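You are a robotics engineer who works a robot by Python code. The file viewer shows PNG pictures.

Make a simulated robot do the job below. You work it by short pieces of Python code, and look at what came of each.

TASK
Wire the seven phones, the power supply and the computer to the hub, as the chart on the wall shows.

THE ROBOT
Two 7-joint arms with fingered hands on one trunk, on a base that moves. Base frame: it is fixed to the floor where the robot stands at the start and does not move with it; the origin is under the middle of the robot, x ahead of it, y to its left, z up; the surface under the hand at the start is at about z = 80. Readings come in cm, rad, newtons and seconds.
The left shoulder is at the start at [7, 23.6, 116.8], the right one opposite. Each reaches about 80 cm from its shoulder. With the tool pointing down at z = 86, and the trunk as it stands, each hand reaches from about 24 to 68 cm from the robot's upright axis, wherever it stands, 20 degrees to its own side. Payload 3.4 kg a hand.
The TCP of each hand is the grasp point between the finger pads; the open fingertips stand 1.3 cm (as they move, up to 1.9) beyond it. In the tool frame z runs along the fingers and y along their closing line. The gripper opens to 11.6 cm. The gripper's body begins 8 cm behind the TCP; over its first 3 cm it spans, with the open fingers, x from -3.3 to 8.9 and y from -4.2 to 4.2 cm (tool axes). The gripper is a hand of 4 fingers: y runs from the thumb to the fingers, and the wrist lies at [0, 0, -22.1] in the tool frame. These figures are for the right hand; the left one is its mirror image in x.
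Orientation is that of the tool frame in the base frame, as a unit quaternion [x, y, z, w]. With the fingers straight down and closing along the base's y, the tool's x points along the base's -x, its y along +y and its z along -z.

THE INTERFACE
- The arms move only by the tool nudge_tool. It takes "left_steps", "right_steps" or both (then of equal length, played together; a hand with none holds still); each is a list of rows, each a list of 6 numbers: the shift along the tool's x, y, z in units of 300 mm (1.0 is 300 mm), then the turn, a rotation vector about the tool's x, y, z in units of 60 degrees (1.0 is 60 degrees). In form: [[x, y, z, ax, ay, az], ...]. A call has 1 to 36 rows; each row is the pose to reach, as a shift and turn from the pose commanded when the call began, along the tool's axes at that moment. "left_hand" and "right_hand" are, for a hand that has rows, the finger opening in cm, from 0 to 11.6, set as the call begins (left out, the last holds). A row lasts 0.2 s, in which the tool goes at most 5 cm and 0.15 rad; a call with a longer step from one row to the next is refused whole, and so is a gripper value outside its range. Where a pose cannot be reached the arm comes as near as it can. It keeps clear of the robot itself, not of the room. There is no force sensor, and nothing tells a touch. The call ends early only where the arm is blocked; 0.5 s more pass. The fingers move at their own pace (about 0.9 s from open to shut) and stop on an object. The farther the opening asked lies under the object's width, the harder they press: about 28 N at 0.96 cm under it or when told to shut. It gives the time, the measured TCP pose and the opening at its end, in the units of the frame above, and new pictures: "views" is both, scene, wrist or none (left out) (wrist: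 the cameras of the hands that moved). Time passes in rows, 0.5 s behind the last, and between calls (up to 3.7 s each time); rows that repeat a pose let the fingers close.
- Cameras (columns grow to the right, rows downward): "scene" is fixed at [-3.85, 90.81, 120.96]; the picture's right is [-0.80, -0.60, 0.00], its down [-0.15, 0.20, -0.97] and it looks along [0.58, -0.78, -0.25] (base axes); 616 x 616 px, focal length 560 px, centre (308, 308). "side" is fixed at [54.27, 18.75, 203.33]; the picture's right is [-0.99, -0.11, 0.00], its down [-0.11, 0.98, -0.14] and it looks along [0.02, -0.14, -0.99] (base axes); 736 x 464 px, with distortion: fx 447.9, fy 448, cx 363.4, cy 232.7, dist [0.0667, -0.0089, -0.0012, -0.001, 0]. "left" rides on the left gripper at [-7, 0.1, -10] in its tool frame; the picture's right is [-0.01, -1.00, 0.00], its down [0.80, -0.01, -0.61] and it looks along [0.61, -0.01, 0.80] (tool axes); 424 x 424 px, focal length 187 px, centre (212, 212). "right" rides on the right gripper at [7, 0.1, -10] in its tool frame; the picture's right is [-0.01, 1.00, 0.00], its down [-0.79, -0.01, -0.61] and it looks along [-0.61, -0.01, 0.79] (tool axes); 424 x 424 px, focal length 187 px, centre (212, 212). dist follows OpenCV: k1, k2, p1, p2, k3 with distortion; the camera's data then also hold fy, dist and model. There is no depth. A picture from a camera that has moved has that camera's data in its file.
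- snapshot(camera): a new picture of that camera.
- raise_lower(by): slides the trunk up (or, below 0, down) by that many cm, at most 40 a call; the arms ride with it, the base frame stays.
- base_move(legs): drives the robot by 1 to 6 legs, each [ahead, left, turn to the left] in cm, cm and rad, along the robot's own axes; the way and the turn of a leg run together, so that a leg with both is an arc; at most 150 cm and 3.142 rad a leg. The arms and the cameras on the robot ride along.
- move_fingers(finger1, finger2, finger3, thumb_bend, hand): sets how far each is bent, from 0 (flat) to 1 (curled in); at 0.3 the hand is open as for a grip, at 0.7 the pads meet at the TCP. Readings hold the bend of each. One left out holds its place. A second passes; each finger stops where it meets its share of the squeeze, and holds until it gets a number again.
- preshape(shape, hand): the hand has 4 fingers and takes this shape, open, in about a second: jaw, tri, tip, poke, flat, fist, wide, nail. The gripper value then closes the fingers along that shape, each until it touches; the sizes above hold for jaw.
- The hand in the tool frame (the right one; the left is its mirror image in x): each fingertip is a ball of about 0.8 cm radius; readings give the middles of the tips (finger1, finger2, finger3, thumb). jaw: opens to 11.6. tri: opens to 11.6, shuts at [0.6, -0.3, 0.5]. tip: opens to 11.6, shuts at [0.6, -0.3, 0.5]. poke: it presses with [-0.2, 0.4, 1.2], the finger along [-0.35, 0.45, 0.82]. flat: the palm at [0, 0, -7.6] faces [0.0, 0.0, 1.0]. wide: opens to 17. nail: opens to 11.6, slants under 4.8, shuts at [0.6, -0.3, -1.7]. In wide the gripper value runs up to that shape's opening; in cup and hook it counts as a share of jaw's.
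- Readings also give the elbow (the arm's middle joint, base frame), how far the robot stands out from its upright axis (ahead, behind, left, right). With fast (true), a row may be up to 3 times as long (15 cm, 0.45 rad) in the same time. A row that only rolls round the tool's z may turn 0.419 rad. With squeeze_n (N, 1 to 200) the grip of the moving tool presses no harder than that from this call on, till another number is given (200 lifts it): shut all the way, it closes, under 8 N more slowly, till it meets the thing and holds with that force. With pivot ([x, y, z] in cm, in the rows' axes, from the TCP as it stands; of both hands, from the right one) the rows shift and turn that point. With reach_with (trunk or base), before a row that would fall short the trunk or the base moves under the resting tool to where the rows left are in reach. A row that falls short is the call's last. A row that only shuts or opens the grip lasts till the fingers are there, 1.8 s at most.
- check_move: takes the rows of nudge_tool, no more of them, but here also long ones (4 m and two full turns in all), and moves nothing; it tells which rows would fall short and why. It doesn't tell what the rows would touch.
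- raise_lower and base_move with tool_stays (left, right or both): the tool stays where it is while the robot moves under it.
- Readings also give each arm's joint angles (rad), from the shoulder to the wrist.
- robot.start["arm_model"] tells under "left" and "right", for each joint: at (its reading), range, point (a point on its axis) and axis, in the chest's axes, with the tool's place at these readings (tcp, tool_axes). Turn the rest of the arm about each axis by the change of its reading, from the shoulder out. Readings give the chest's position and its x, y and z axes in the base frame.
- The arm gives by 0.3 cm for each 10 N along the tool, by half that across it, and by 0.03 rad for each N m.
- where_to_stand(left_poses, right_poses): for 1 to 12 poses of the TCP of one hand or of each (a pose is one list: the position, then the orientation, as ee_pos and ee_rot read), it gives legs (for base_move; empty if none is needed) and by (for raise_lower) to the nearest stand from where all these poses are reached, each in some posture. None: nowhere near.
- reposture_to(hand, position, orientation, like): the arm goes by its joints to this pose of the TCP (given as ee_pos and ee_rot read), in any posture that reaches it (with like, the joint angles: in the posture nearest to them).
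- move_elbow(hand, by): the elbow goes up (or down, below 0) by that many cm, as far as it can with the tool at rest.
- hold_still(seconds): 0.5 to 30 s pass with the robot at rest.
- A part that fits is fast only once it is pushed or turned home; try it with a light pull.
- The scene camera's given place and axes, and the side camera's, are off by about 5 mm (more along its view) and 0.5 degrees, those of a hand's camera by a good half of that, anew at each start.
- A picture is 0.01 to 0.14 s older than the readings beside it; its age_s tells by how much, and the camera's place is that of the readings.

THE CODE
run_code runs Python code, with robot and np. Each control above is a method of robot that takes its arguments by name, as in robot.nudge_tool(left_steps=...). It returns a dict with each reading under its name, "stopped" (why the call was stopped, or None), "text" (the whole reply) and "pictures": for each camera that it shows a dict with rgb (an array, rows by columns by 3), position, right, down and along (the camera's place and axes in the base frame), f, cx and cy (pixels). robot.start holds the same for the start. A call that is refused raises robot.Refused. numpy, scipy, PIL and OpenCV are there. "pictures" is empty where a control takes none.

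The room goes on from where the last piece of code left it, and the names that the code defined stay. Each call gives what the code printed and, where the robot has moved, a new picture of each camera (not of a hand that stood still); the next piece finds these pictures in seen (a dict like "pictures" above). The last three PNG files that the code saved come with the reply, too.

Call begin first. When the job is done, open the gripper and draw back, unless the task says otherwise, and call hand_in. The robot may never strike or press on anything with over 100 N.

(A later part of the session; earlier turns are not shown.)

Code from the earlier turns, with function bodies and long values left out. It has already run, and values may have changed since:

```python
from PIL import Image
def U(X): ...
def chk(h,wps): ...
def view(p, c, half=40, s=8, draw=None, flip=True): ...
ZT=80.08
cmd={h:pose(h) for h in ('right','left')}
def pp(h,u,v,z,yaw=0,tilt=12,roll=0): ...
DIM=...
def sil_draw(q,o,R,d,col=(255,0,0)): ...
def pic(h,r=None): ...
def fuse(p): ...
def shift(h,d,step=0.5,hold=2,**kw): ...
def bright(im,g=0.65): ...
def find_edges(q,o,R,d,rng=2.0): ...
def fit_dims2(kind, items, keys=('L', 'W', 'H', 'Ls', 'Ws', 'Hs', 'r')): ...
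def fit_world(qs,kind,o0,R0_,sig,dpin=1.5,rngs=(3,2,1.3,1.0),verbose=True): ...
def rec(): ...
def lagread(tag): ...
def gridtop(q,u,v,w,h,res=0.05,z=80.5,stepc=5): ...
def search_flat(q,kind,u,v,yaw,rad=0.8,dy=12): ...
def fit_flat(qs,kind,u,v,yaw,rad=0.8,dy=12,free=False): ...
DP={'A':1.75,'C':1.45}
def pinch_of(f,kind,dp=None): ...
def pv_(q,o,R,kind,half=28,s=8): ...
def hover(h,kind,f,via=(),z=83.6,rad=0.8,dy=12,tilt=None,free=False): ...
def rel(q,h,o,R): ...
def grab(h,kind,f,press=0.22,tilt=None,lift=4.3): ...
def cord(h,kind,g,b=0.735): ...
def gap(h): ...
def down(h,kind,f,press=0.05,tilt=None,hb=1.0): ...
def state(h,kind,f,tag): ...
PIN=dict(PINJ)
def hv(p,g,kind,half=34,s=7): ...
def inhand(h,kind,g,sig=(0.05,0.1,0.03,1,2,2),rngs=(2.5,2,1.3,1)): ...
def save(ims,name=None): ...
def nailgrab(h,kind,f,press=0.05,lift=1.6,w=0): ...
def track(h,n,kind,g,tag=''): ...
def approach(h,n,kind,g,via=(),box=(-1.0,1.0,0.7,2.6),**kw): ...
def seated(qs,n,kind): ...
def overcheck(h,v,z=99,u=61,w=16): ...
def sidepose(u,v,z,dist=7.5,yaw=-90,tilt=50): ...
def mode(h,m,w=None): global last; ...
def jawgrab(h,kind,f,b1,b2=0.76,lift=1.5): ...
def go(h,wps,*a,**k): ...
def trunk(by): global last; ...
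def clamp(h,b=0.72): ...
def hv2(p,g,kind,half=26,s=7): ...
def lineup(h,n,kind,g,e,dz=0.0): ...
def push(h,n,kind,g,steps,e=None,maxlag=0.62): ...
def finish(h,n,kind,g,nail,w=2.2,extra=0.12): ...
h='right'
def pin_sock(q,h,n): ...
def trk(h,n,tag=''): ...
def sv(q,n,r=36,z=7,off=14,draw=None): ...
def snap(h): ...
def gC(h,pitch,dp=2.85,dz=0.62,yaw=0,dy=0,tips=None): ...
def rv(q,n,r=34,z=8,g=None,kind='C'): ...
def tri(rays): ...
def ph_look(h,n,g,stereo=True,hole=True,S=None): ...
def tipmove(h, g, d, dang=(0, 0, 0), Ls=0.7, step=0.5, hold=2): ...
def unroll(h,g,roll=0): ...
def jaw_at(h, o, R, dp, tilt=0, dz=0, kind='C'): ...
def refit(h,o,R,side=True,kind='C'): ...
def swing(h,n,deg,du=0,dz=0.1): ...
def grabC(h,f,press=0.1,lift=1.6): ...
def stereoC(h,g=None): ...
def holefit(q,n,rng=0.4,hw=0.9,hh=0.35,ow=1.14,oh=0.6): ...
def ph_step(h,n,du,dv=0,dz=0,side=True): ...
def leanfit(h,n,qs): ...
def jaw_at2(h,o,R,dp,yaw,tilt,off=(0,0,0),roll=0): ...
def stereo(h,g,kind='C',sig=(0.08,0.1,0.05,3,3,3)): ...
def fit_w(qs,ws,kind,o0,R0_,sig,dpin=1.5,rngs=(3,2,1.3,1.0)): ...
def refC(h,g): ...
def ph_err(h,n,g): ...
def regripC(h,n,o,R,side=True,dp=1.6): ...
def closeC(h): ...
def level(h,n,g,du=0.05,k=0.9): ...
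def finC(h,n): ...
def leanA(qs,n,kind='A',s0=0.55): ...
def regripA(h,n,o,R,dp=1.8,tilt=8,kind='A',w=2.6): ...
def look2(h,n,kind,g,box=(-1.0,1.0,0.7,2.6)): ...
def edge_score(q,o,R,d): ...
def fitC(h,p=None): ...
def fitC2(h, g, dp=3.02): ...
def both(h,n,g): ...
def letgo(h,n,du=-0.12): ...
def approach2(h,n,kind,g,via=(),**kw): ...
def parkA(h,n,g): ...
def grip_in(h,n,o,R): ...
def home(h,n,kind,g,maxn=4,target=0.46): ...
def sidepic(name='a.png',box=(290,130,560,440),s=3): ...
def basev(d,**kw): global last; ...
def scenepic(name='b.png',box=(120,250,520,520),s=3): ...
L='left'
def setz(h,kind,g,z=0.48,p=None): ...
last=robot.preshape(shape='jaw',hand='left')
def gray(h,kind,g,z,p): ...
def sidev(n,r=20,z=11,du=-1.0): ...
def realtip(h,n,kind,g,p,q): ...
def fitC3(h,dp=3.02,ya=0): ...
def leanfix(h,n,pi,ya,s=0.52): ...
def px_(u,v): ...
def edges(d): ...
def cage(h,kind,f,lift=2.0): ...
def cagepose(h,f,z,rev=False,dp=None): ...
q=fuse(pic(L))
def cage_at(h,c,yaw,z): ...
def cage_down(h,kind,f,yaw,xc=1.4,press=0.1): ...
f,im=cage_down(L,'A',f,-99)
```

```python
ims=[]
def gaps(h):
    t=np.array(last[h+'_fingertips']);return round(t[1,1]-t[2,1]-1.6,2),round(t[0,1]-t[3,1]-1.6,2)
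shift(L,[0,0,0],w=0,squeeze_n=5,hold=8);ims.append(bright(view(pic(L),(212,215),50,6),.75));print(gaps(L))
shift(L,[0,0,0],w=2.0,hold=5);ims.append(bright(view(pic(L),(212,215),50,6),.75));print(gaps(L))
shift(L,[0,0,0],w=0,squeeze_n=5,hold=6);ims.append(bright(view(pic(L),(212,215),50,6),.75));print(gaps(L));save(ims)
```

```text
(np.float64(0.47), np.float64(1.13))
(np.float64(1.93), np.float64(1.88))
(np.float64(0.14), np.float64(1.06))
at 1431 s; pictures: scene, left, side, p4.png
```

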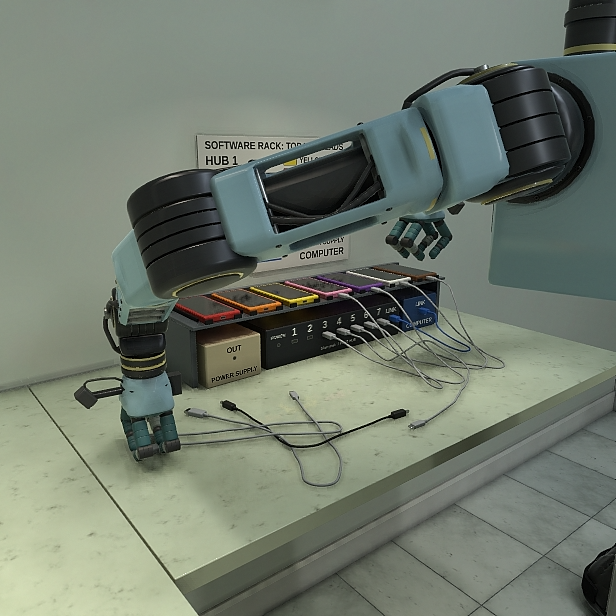

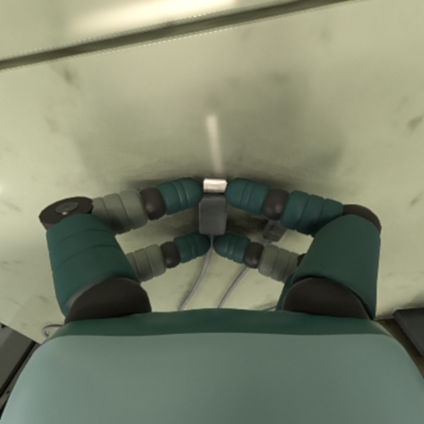

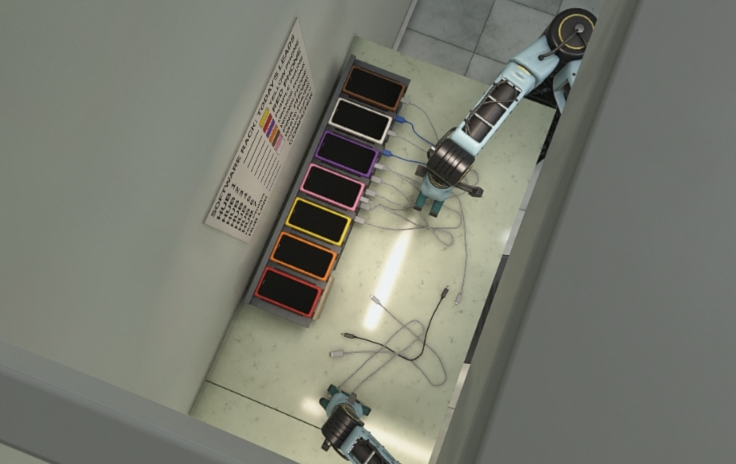

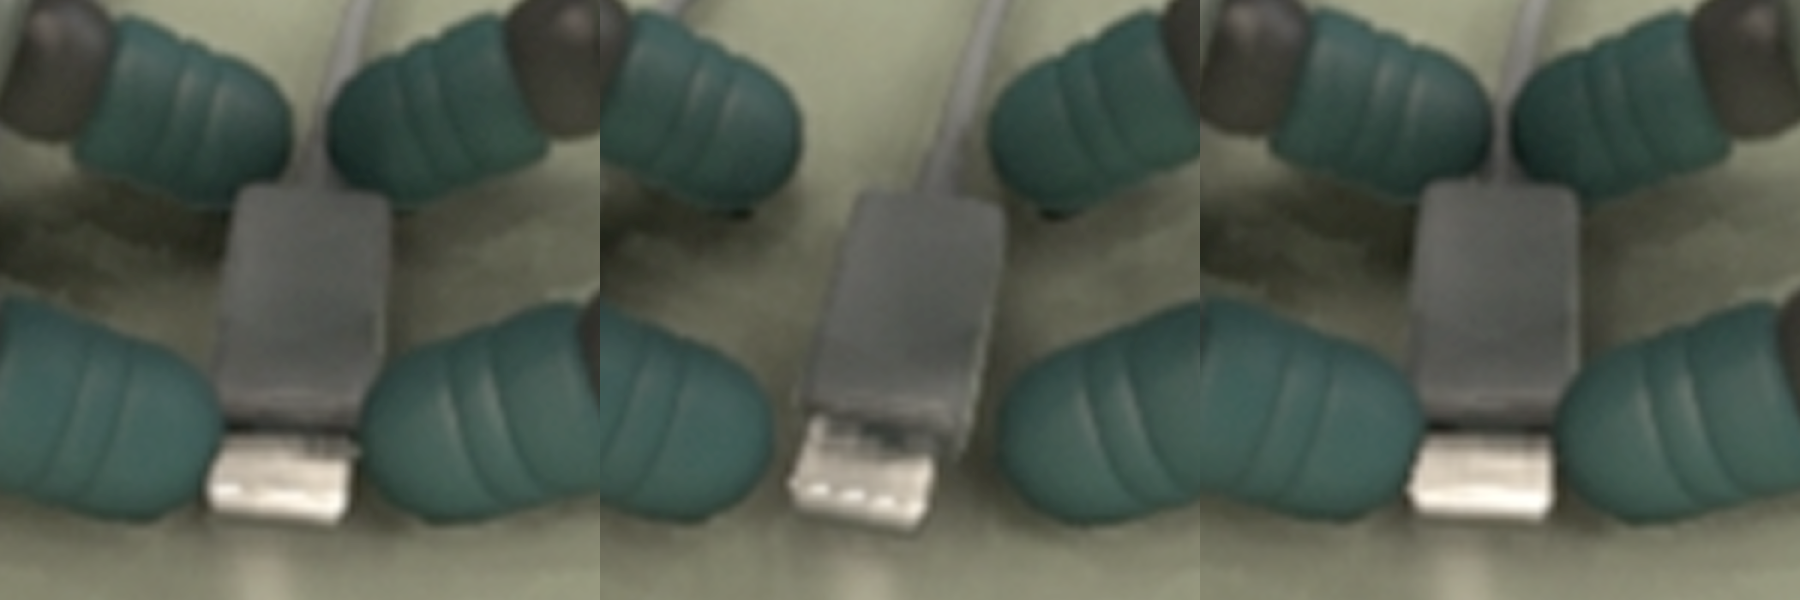

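```python
ztL=U(cmd[L][0]+cmd[L][1]@PIN[L])[2]
shift(L,[0,0,2.0],step=0.7);ims=[bright(view(pic(L),(212,215),50,6),.75)];print(gaps(L))
P1=[cage_at(L,(38.5,57),-75,88),cage_at(L,(32,50),-30,94)]
P2=[cage_at(L,(28.5,41),20,97),cage_at(L,(28.5,33),60,97)]
P3=[cage_at(L,(34,26),105,93),cage_at(L,(43,23.3),140,86.5)]
if gaps(L)[1]>0.8:
    c_=chk(L,P1+P2);print(c_[:300])
    if 'every row' in c_:
        go(L,P1,step=0.9,astep=0.06);ims.append(bright(view(pic(L),(212,215),50,6),.75));print(gaps(L))
        if gaps(L)[1]>0.8:
            go(L,P2,step=0.9,astep=0.06);ims.append(bright(view(pic(L),(212,215),50,6),.75));print(gaps(L))
            print(chk(L,P3+[cage_at(L,(48.6,23),155,80.8)])[:300])
save(ims);scenepic(box=(120,260,500,510),s=3)
```

```text
(np.float64(0.14), np.float64(1.06))
every row is in reach
left fingertips at the last pose, as now bent (base frame): [[36.2, 21.8, 97.2], [38.5, 24.8, 97.3], [37.3, 26.0, 97.3], [34.3, 23.7, 97.2]]
left pinch [33.739 49.021 93.971] err [ 0.094 -0.028 -0.03 ] deg [ 0.21 -0.14  0.21]
(np.float64(0.14), np.float64(1.06))
left pinch [29.36  34.675 96.953] err [-0.095  0.025 -0.04 ] deg [-0.14  0.18  0.01]
(np.float64(0.14), np.float64(1.06))
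every row is in reach
left fingertips at the last pose, as now bent (base frame): [[55.5, 8.9, 81.0], [52.3, 11.0, 81.1], [51.2, 9.7, 81.1], [53.7, 6.9, 81.0]]
at 1444 s; pictures: scene, left, side, p5.png, b.png
```

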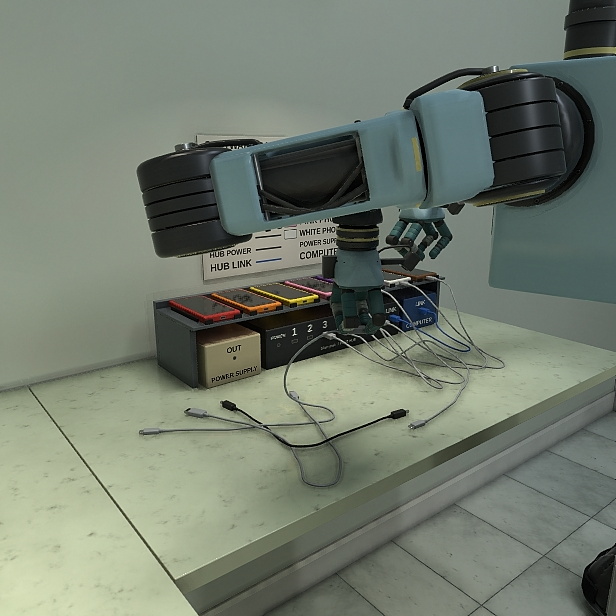

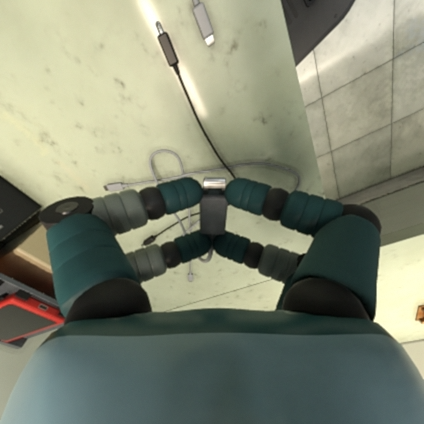

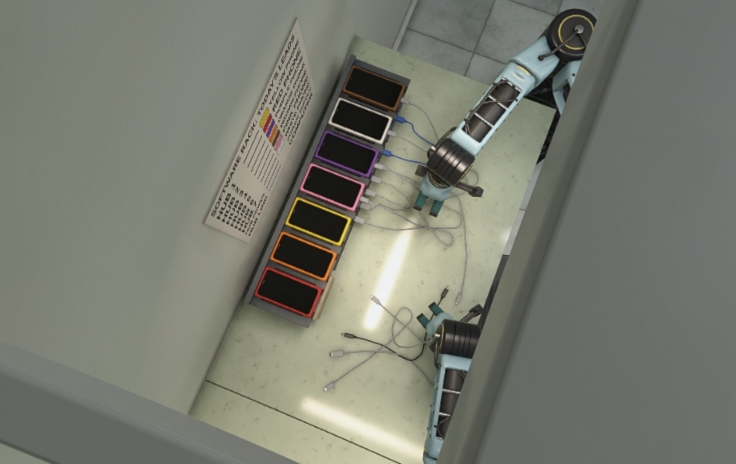

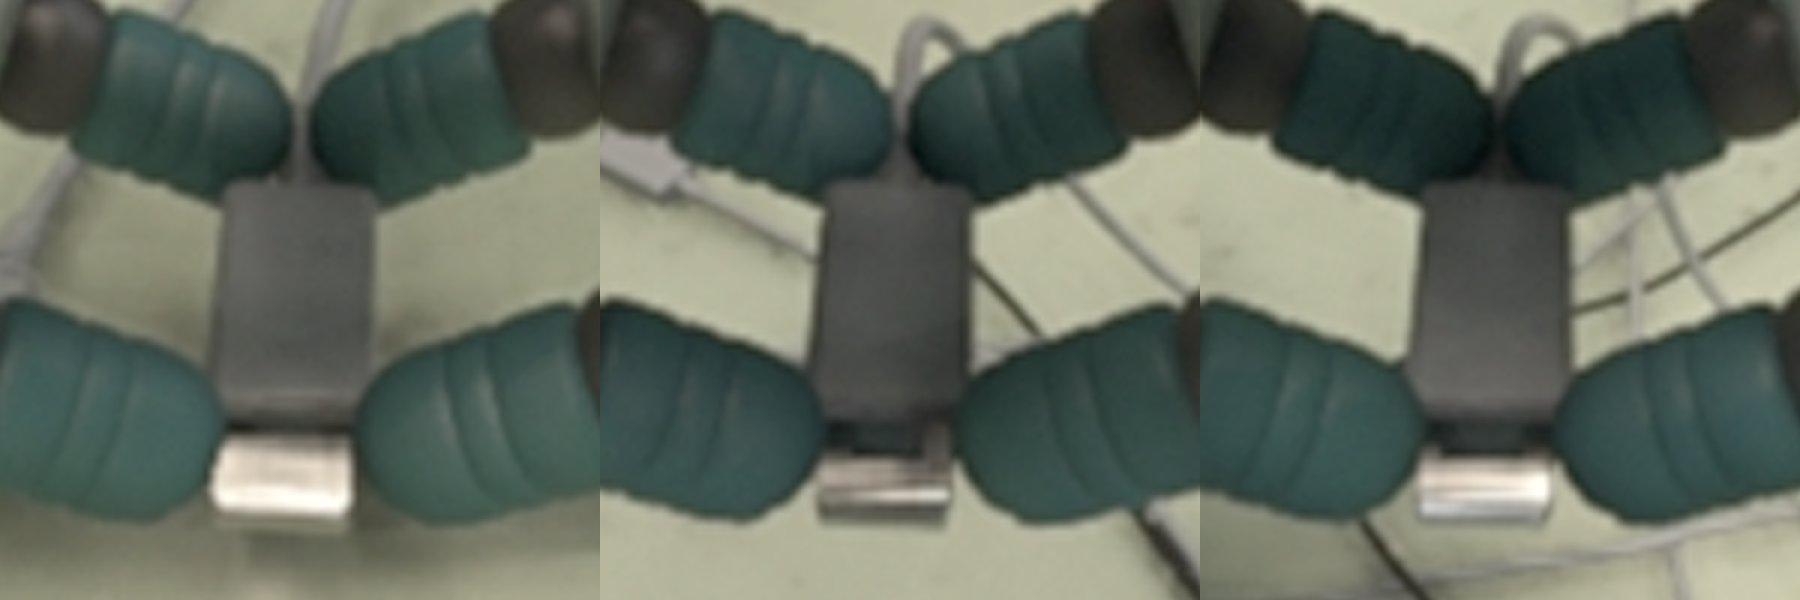

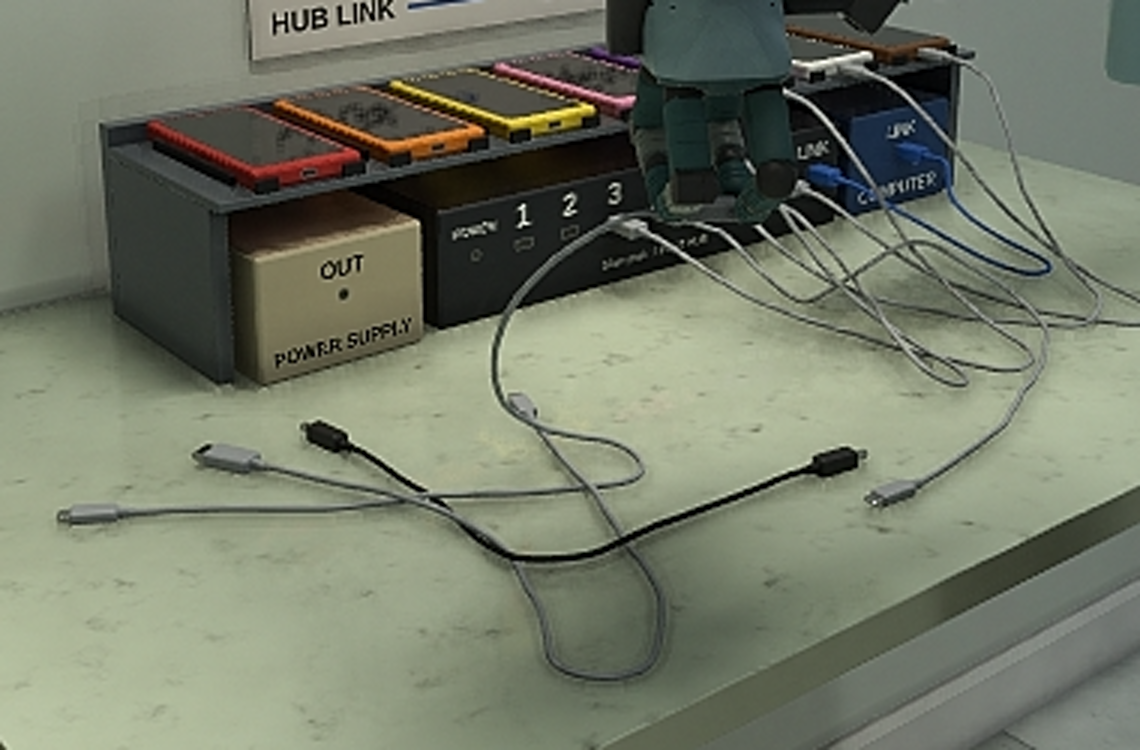

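```python
P3=[cage_at(L,(31,25),95,94),cage_at(L,(37,22.5),125,89)]
P4=[cage_at(L,(44.5,23),150,84)]
c_=chk(L,P3+P4+[cage_at(L,(44.5,23),150,80.8)]);print(c_[:300])
if 'every row' in c_:
    go(L,P3,step=0.8,astep=0.06);print(gaps(L));go(L,P4,step=0.7,astep=0.06);print(gaps(L))
scenepic(box=(120,300,500,510),s=3);sidepic()
```

```text
every row is in reach
left fingertips at the last pose, as now bent (base frame): [[51.5, 9.8, 81.0], [48.5, 12.2, 81.1], [47.3, 11.0, 81.1], [49.6, 7.9, 81.0]]
left pinch [35.95  24.01  89.039] err [ 0.026 -0.046  0.03 ] deg [ 0.12  0.32 -0.18]
(np.float64(0.14), np.float64(1.06))
left pinch [42.934 23.956 83.923] err [ 0.076  0.005 -0.08 ] deg [ 0.01  0.11 -0.05]
(np.float64(0.14), np.float64(1.06))
at 1452 s; pictures: scene, left, side, b.png, a.png
```

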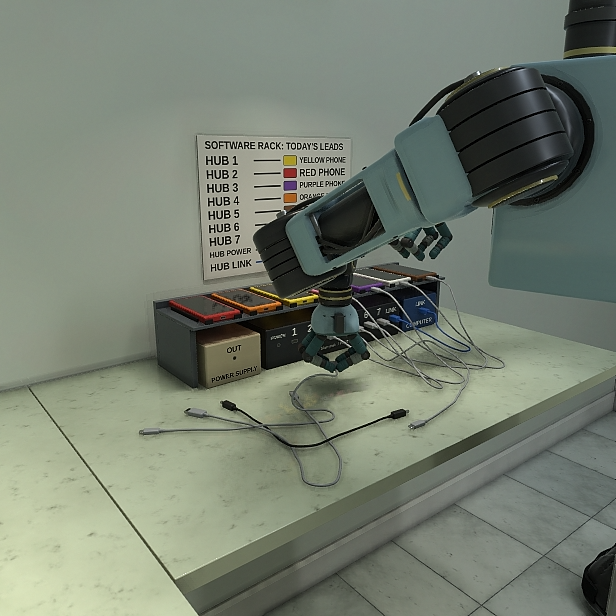

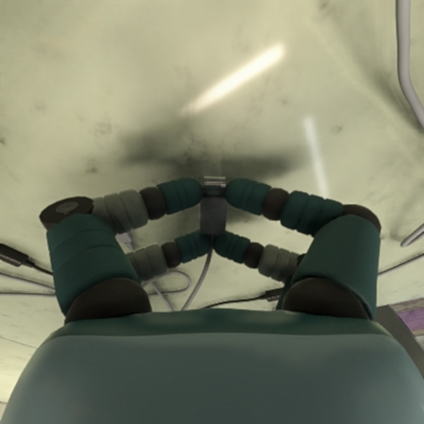

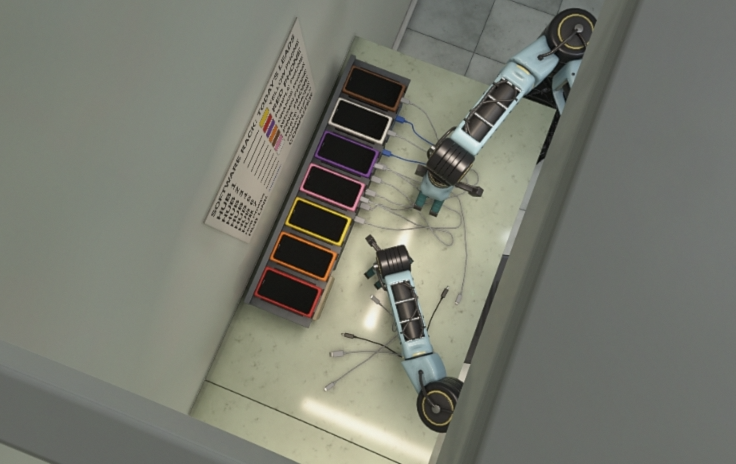

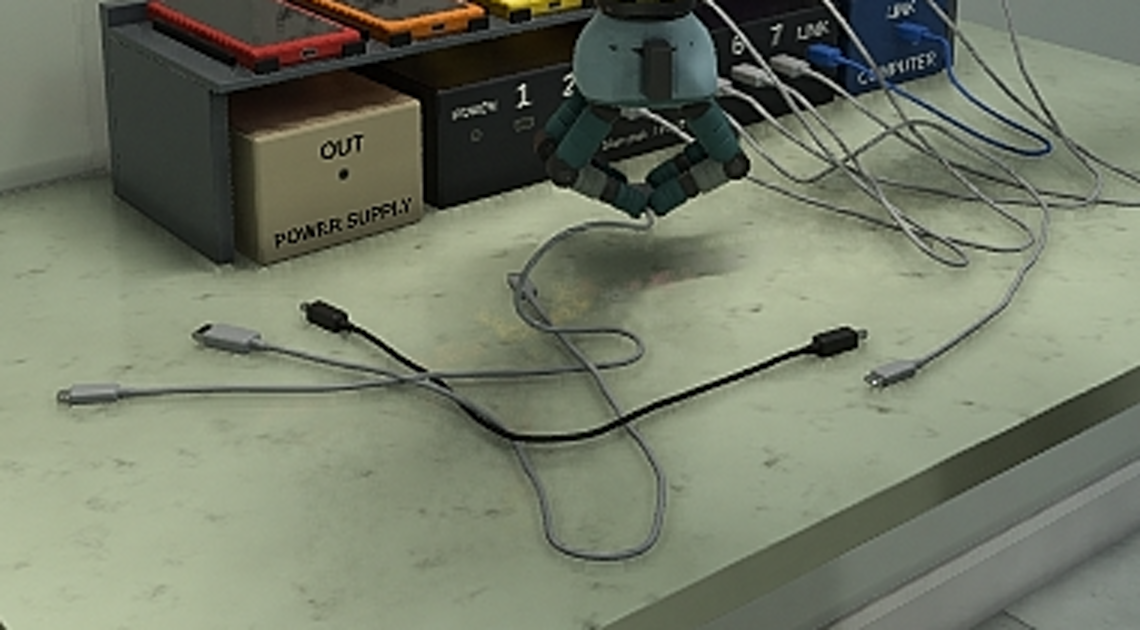

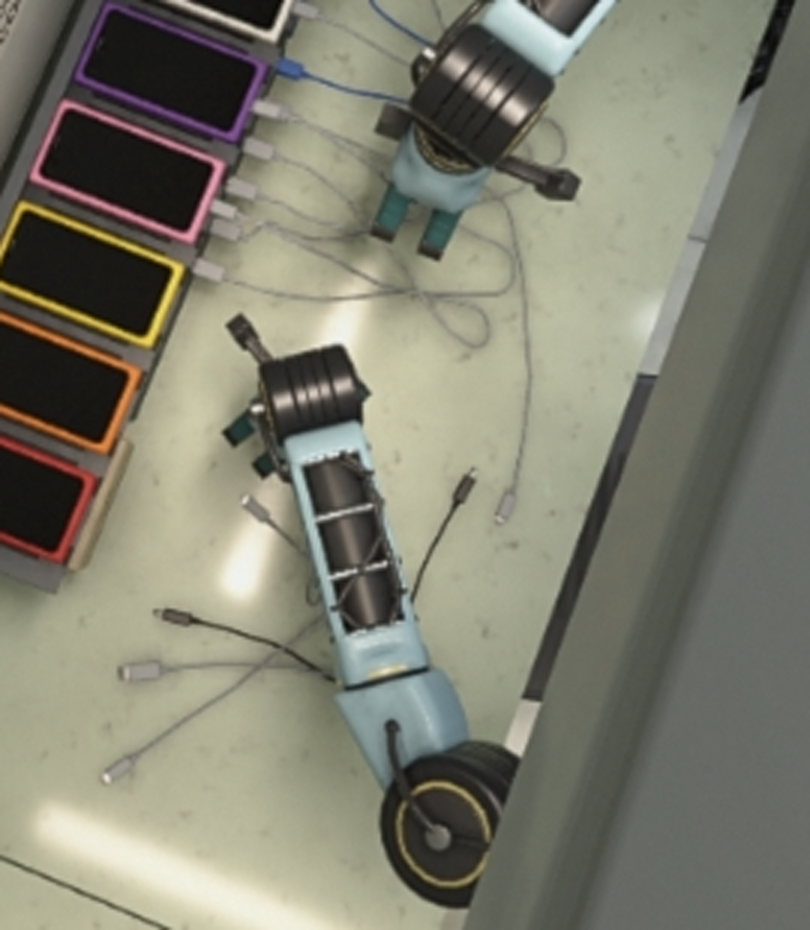

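```python
go(L,[cage_at(L,(45,22.5),145,82),cage_at(L,(45,22.5),145,ztL+0.08)],step=0.4,astep=0.05)
ims=[bright(view(pic(L),(212,215),50,6),.75)]
shift(L,[0,0,0],w=2.0,hold=6);ims.append(bright(view(pic(L),(212,215),50,6),.75))
shift(L,[0,0,2.5],step=0.8);ims.append(bright(view(pic(L),(212,215),50,6),.75));save(ims)
scenepic(box=(120,300,500,510),s=3)
```

```text
left pinch [43.451 23.644 80.783] err [ 0.003  0.053 -0.036] deg [ 0.02  0.11 -0.07]
at 1458 s; pictures: scene, left, side, p6.png, b.png
```

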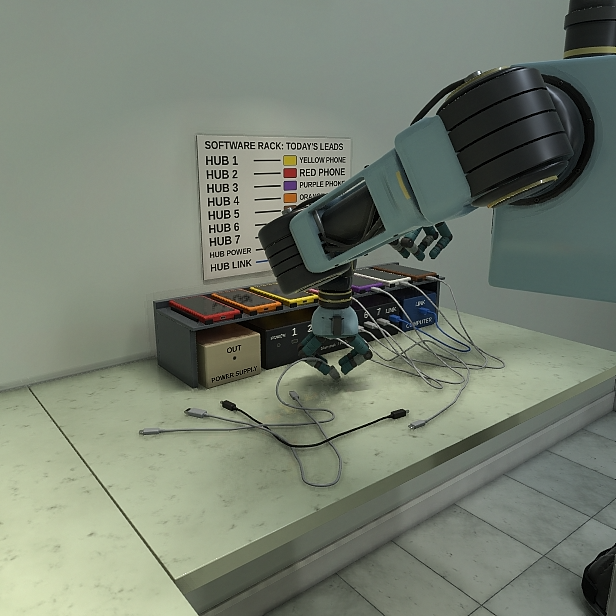

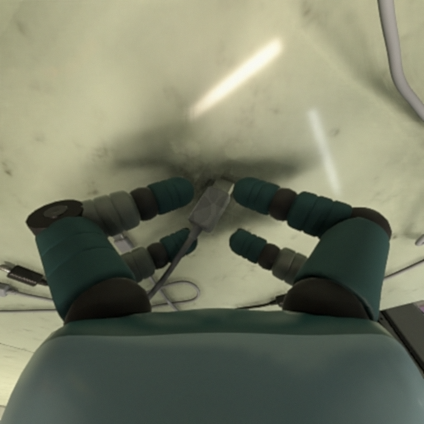

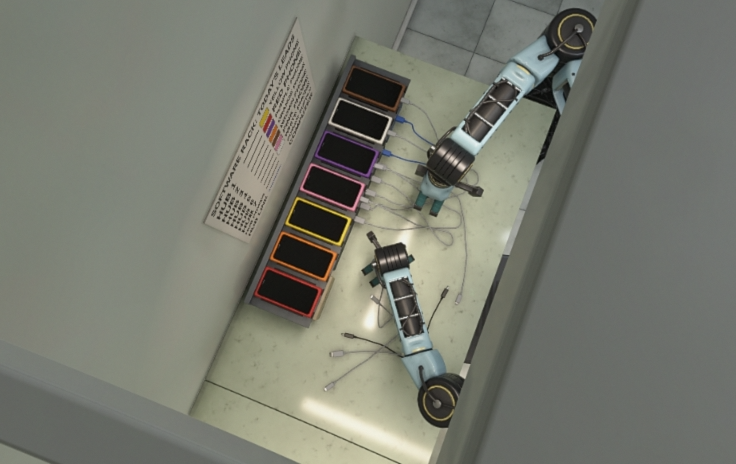

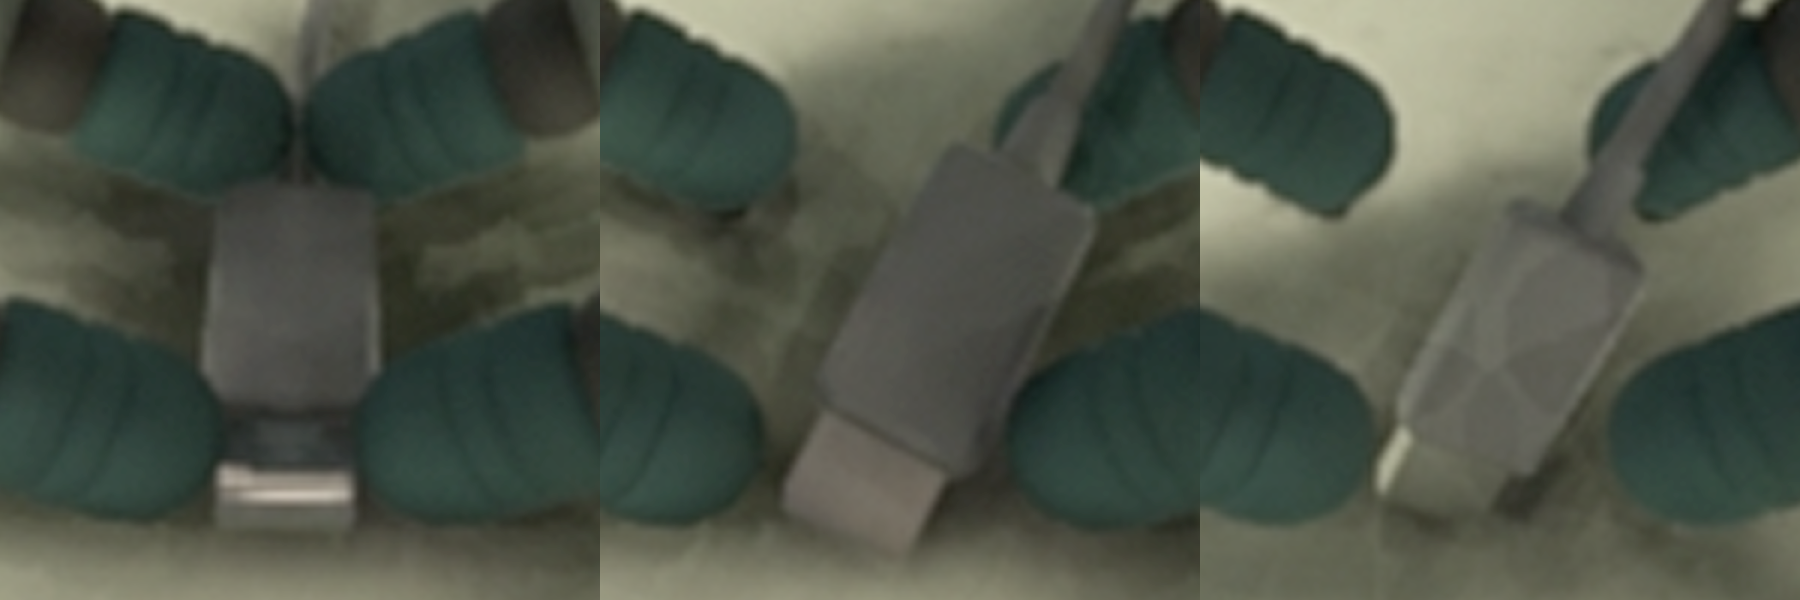

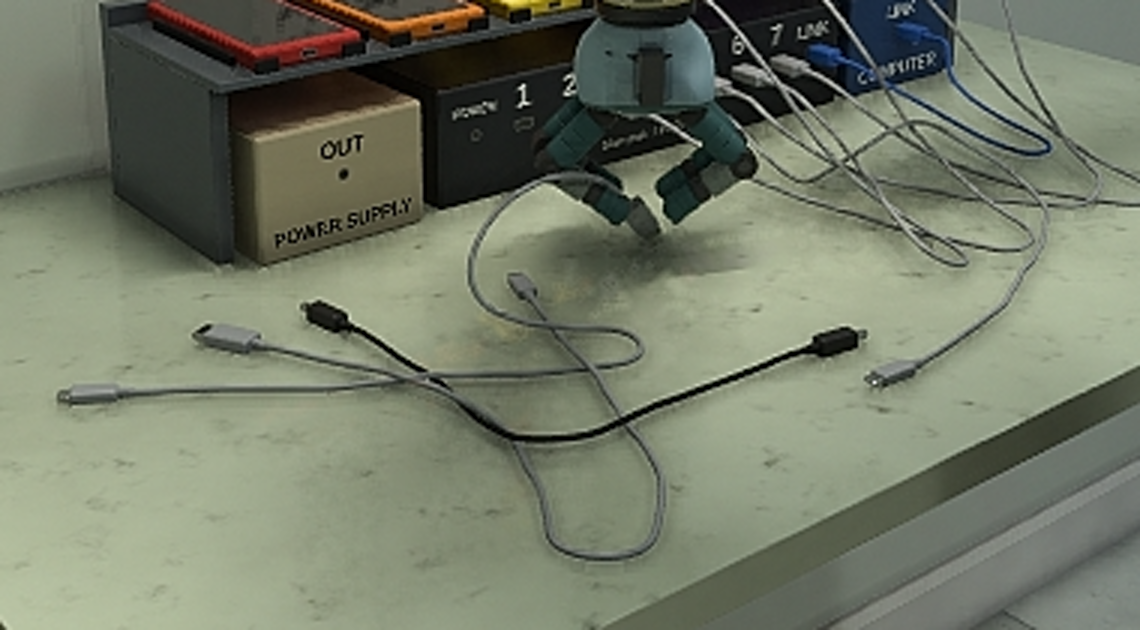

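```python
shift(L,[0,0,-1.8],step=0.5)
shift(L,[0,0,0],w=5.5,hold=6);ims=[bright(view(pic(L),(212,215),75,4),.75)]
scenepic(box=(120,300,500,510),s=3);save(ims)
```

```text
at 1462 s; pictures: scene, left, side, b.png, p0.png
```

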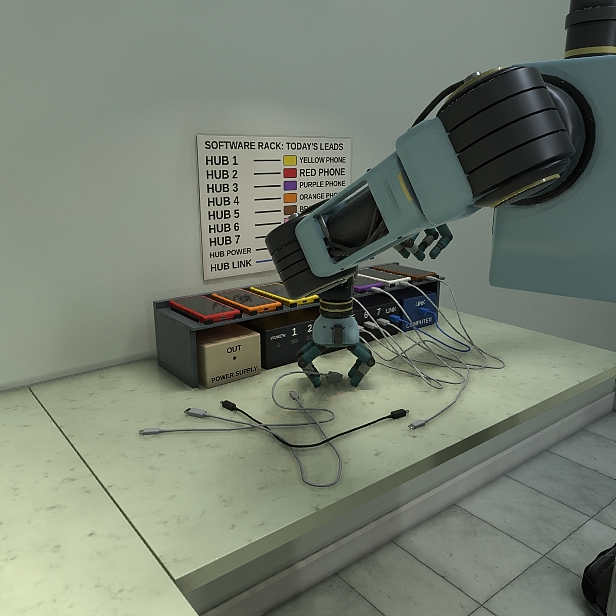

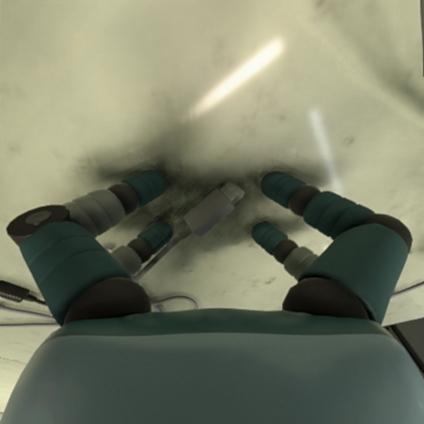

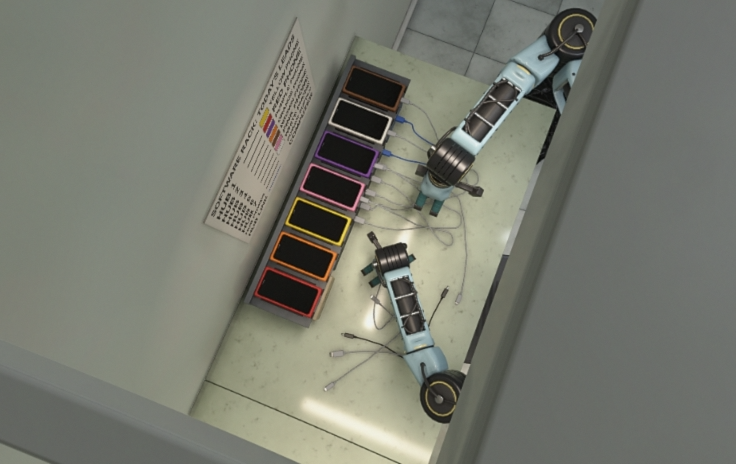

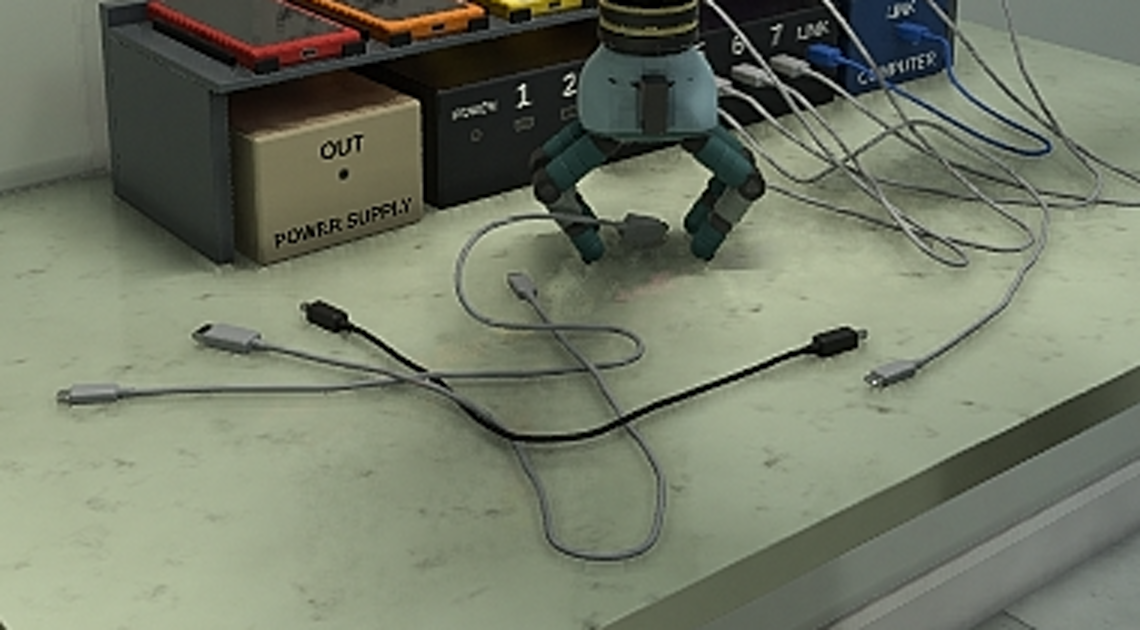

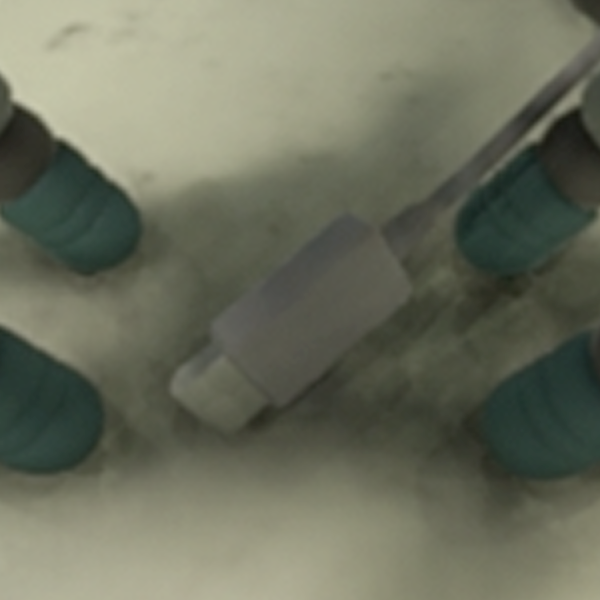

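```python
shift(L,[1.3,-1.8,0],step=0.4);ims=[bright(view(pic(L),(212,215),75,4),.75)]
shift(L,[0,0,2.5],step=0.6);ims.append(bright(view(pic(L),(212,215),75,4),.75))
scenepic(box=(120,300,500,510),s=3);save(ims)
```

```text
at 1465 s; pictures: scene, left, side, b.png, p1.png
```

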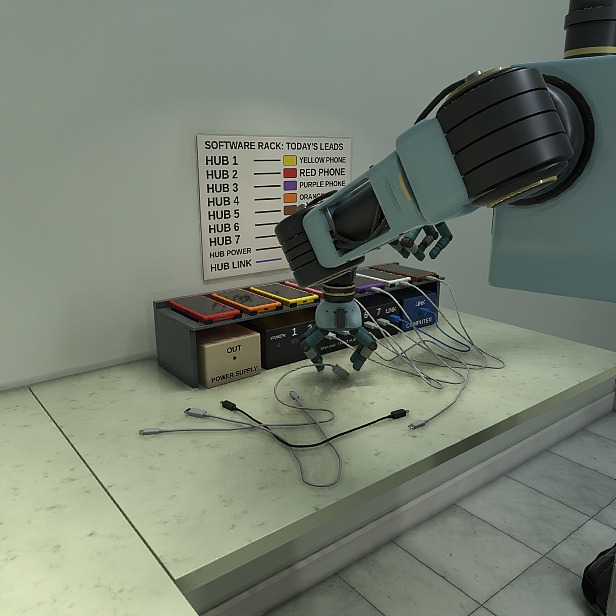

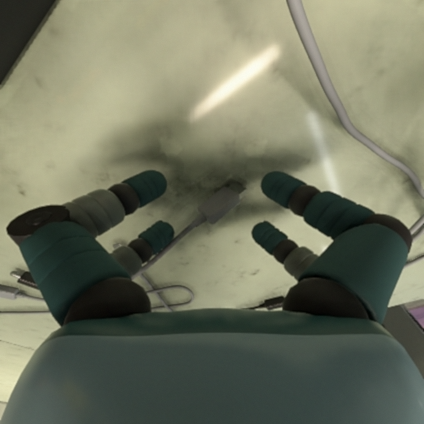

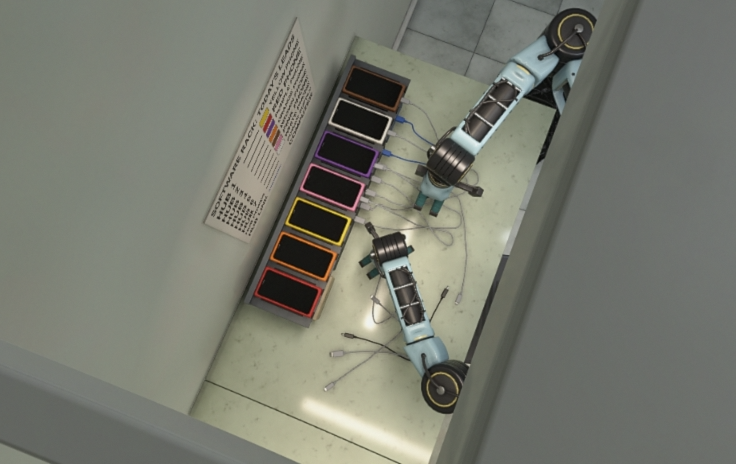

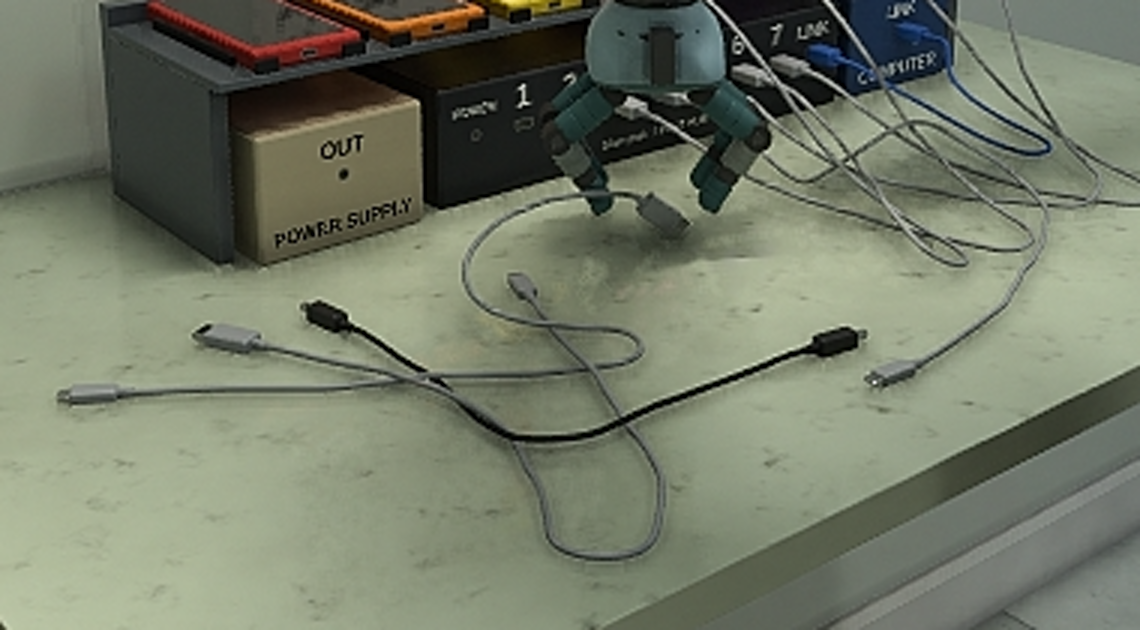

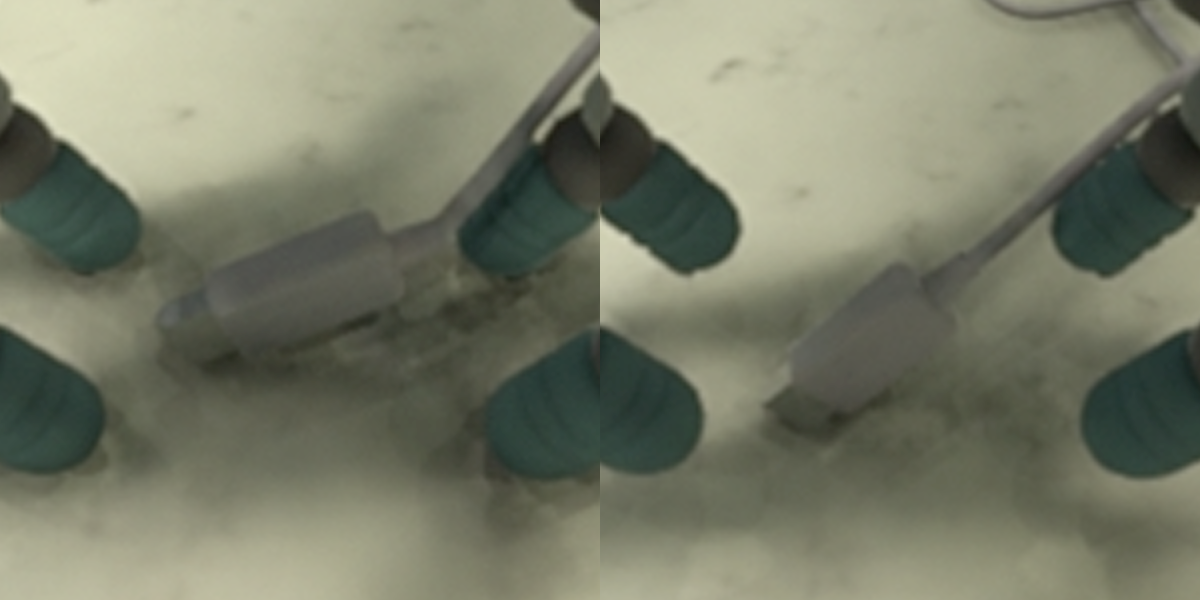

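```python
shift(L,[-0.5,0.5,-1.5],step=0.5)
shift(L,[0,0,0],w=9.0,hold=6);ims=[bright(view(pic(L),(212,215),100,3),.75)]
shift(L,[0,0,2.5],step=0.5);ims.append(bright(view(pic(L),(212,215),100,3),.75))
scenepic(box=(120,300,500,510),s=3);save(ims)
```

```text
at 1471 s; pictures: scene, left, side, b.png, p2.png
```

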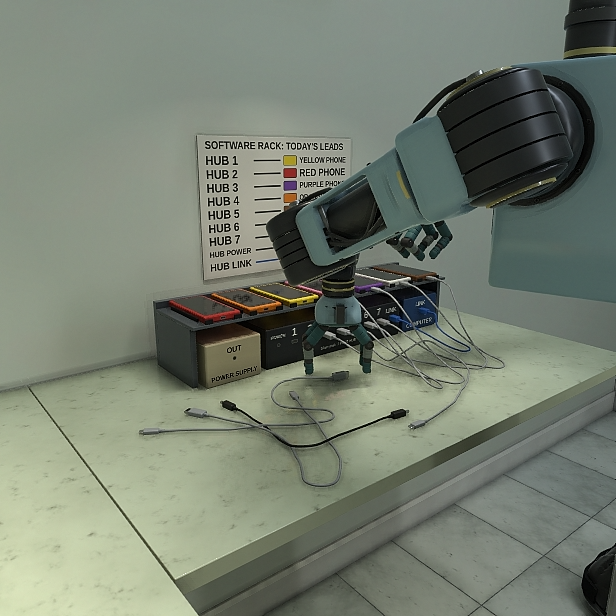

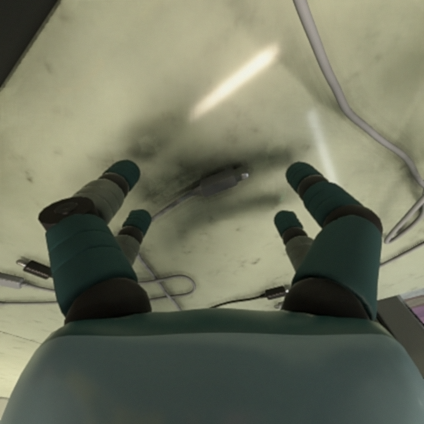

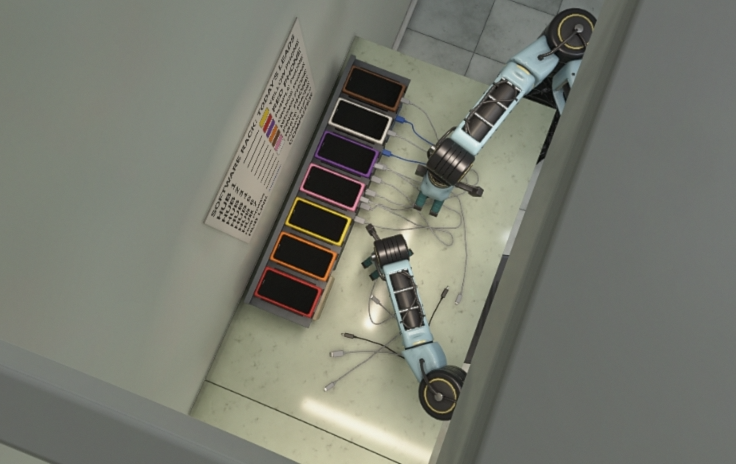

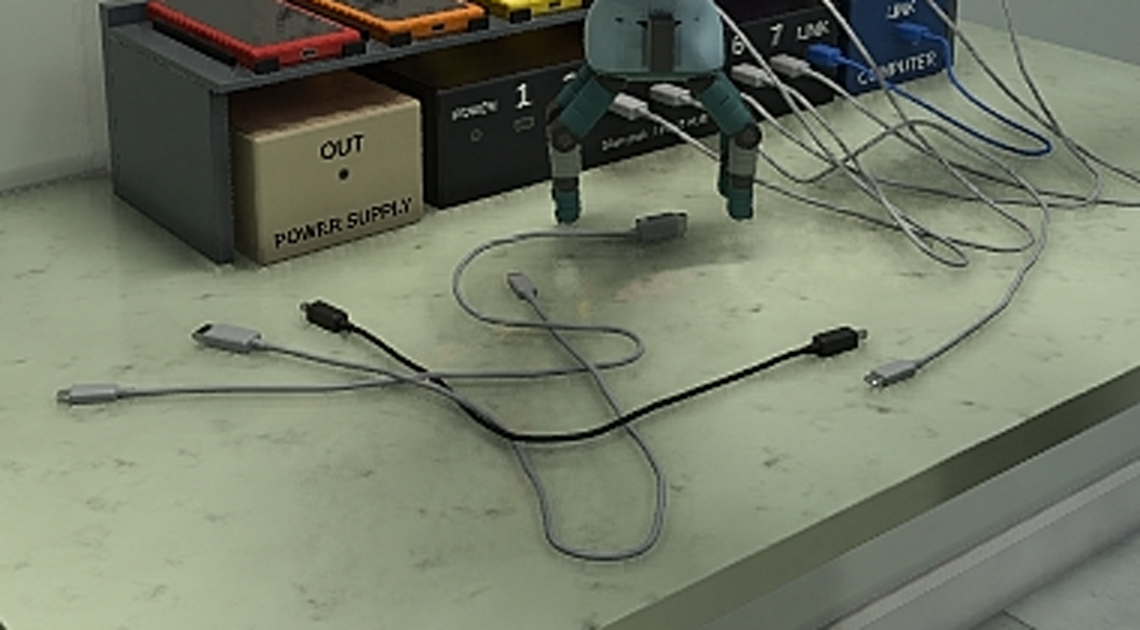

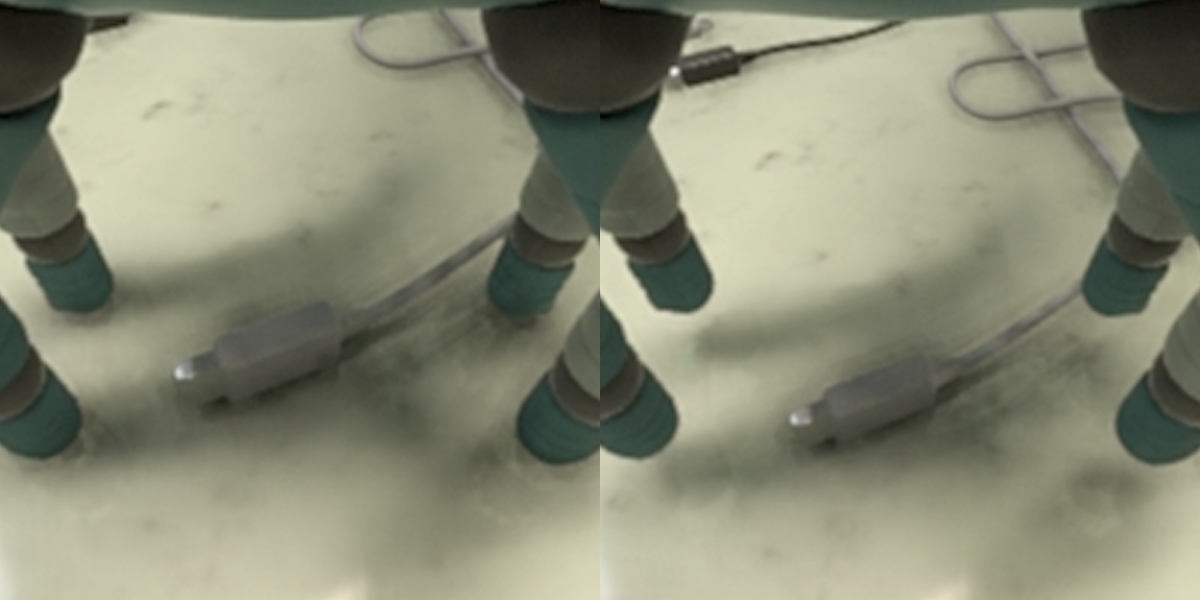

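```python
go(L,[cage_at(L,(43,23),145,90),cage_at(L,(37,36),90,100)],step=2,astep=0.12)
go(L,[pp(L,34,50,104,0,0)],step=2.5,astep=0.14);shift(L,[0,0,0],w=1.6,hold=5)
shift(h,[0,0,0],w=2.6,hold=3)
wps=[pp(h,44,18,98,-45,0),pp(h,45,21,88,-95,0)];print(chk(h,wps+[pp(h,45,21,81,-105,0)]))
go(h,wps,step=2,astep=0.14);print(last['right_joint angles'])
q=fuse(pic(h));Image.fromarray(bright(gridtop(q,44,27,24,18,0.025,z=81),.8)).save('a.png')
scenepic(box=(120,300,500,510),s=3)
```

```text
left pinch [36.954 38.057 99.926] err [-0.031  0.154 -0.07 ] deg [-0.12 -0.34  0.16]
left pinch [ 34.006  50.179 103.945] err [ 0.01   0.173 -0.06 ] deg [-0.21 -0.14 -0.03]
every row is in reach
right fingertips at the last pose, as now bent (base frame): [[52.7, 10.3, 81.2], [50.8, 7.0, 81.2], [47.2, 9.1, 81.2], [49.1, 12.4, 81.3]]
right pinch [45.03  21.101 88.008] err [0.017 0.095 0.   ] deg [-0.21  0.47 -0.02]
[1.47, 0.471, -1.876, 1.672, 1.443, -1.236, 1.599]
at 1484 s; pictures: scene, right, left, side, a.png, b.png
```

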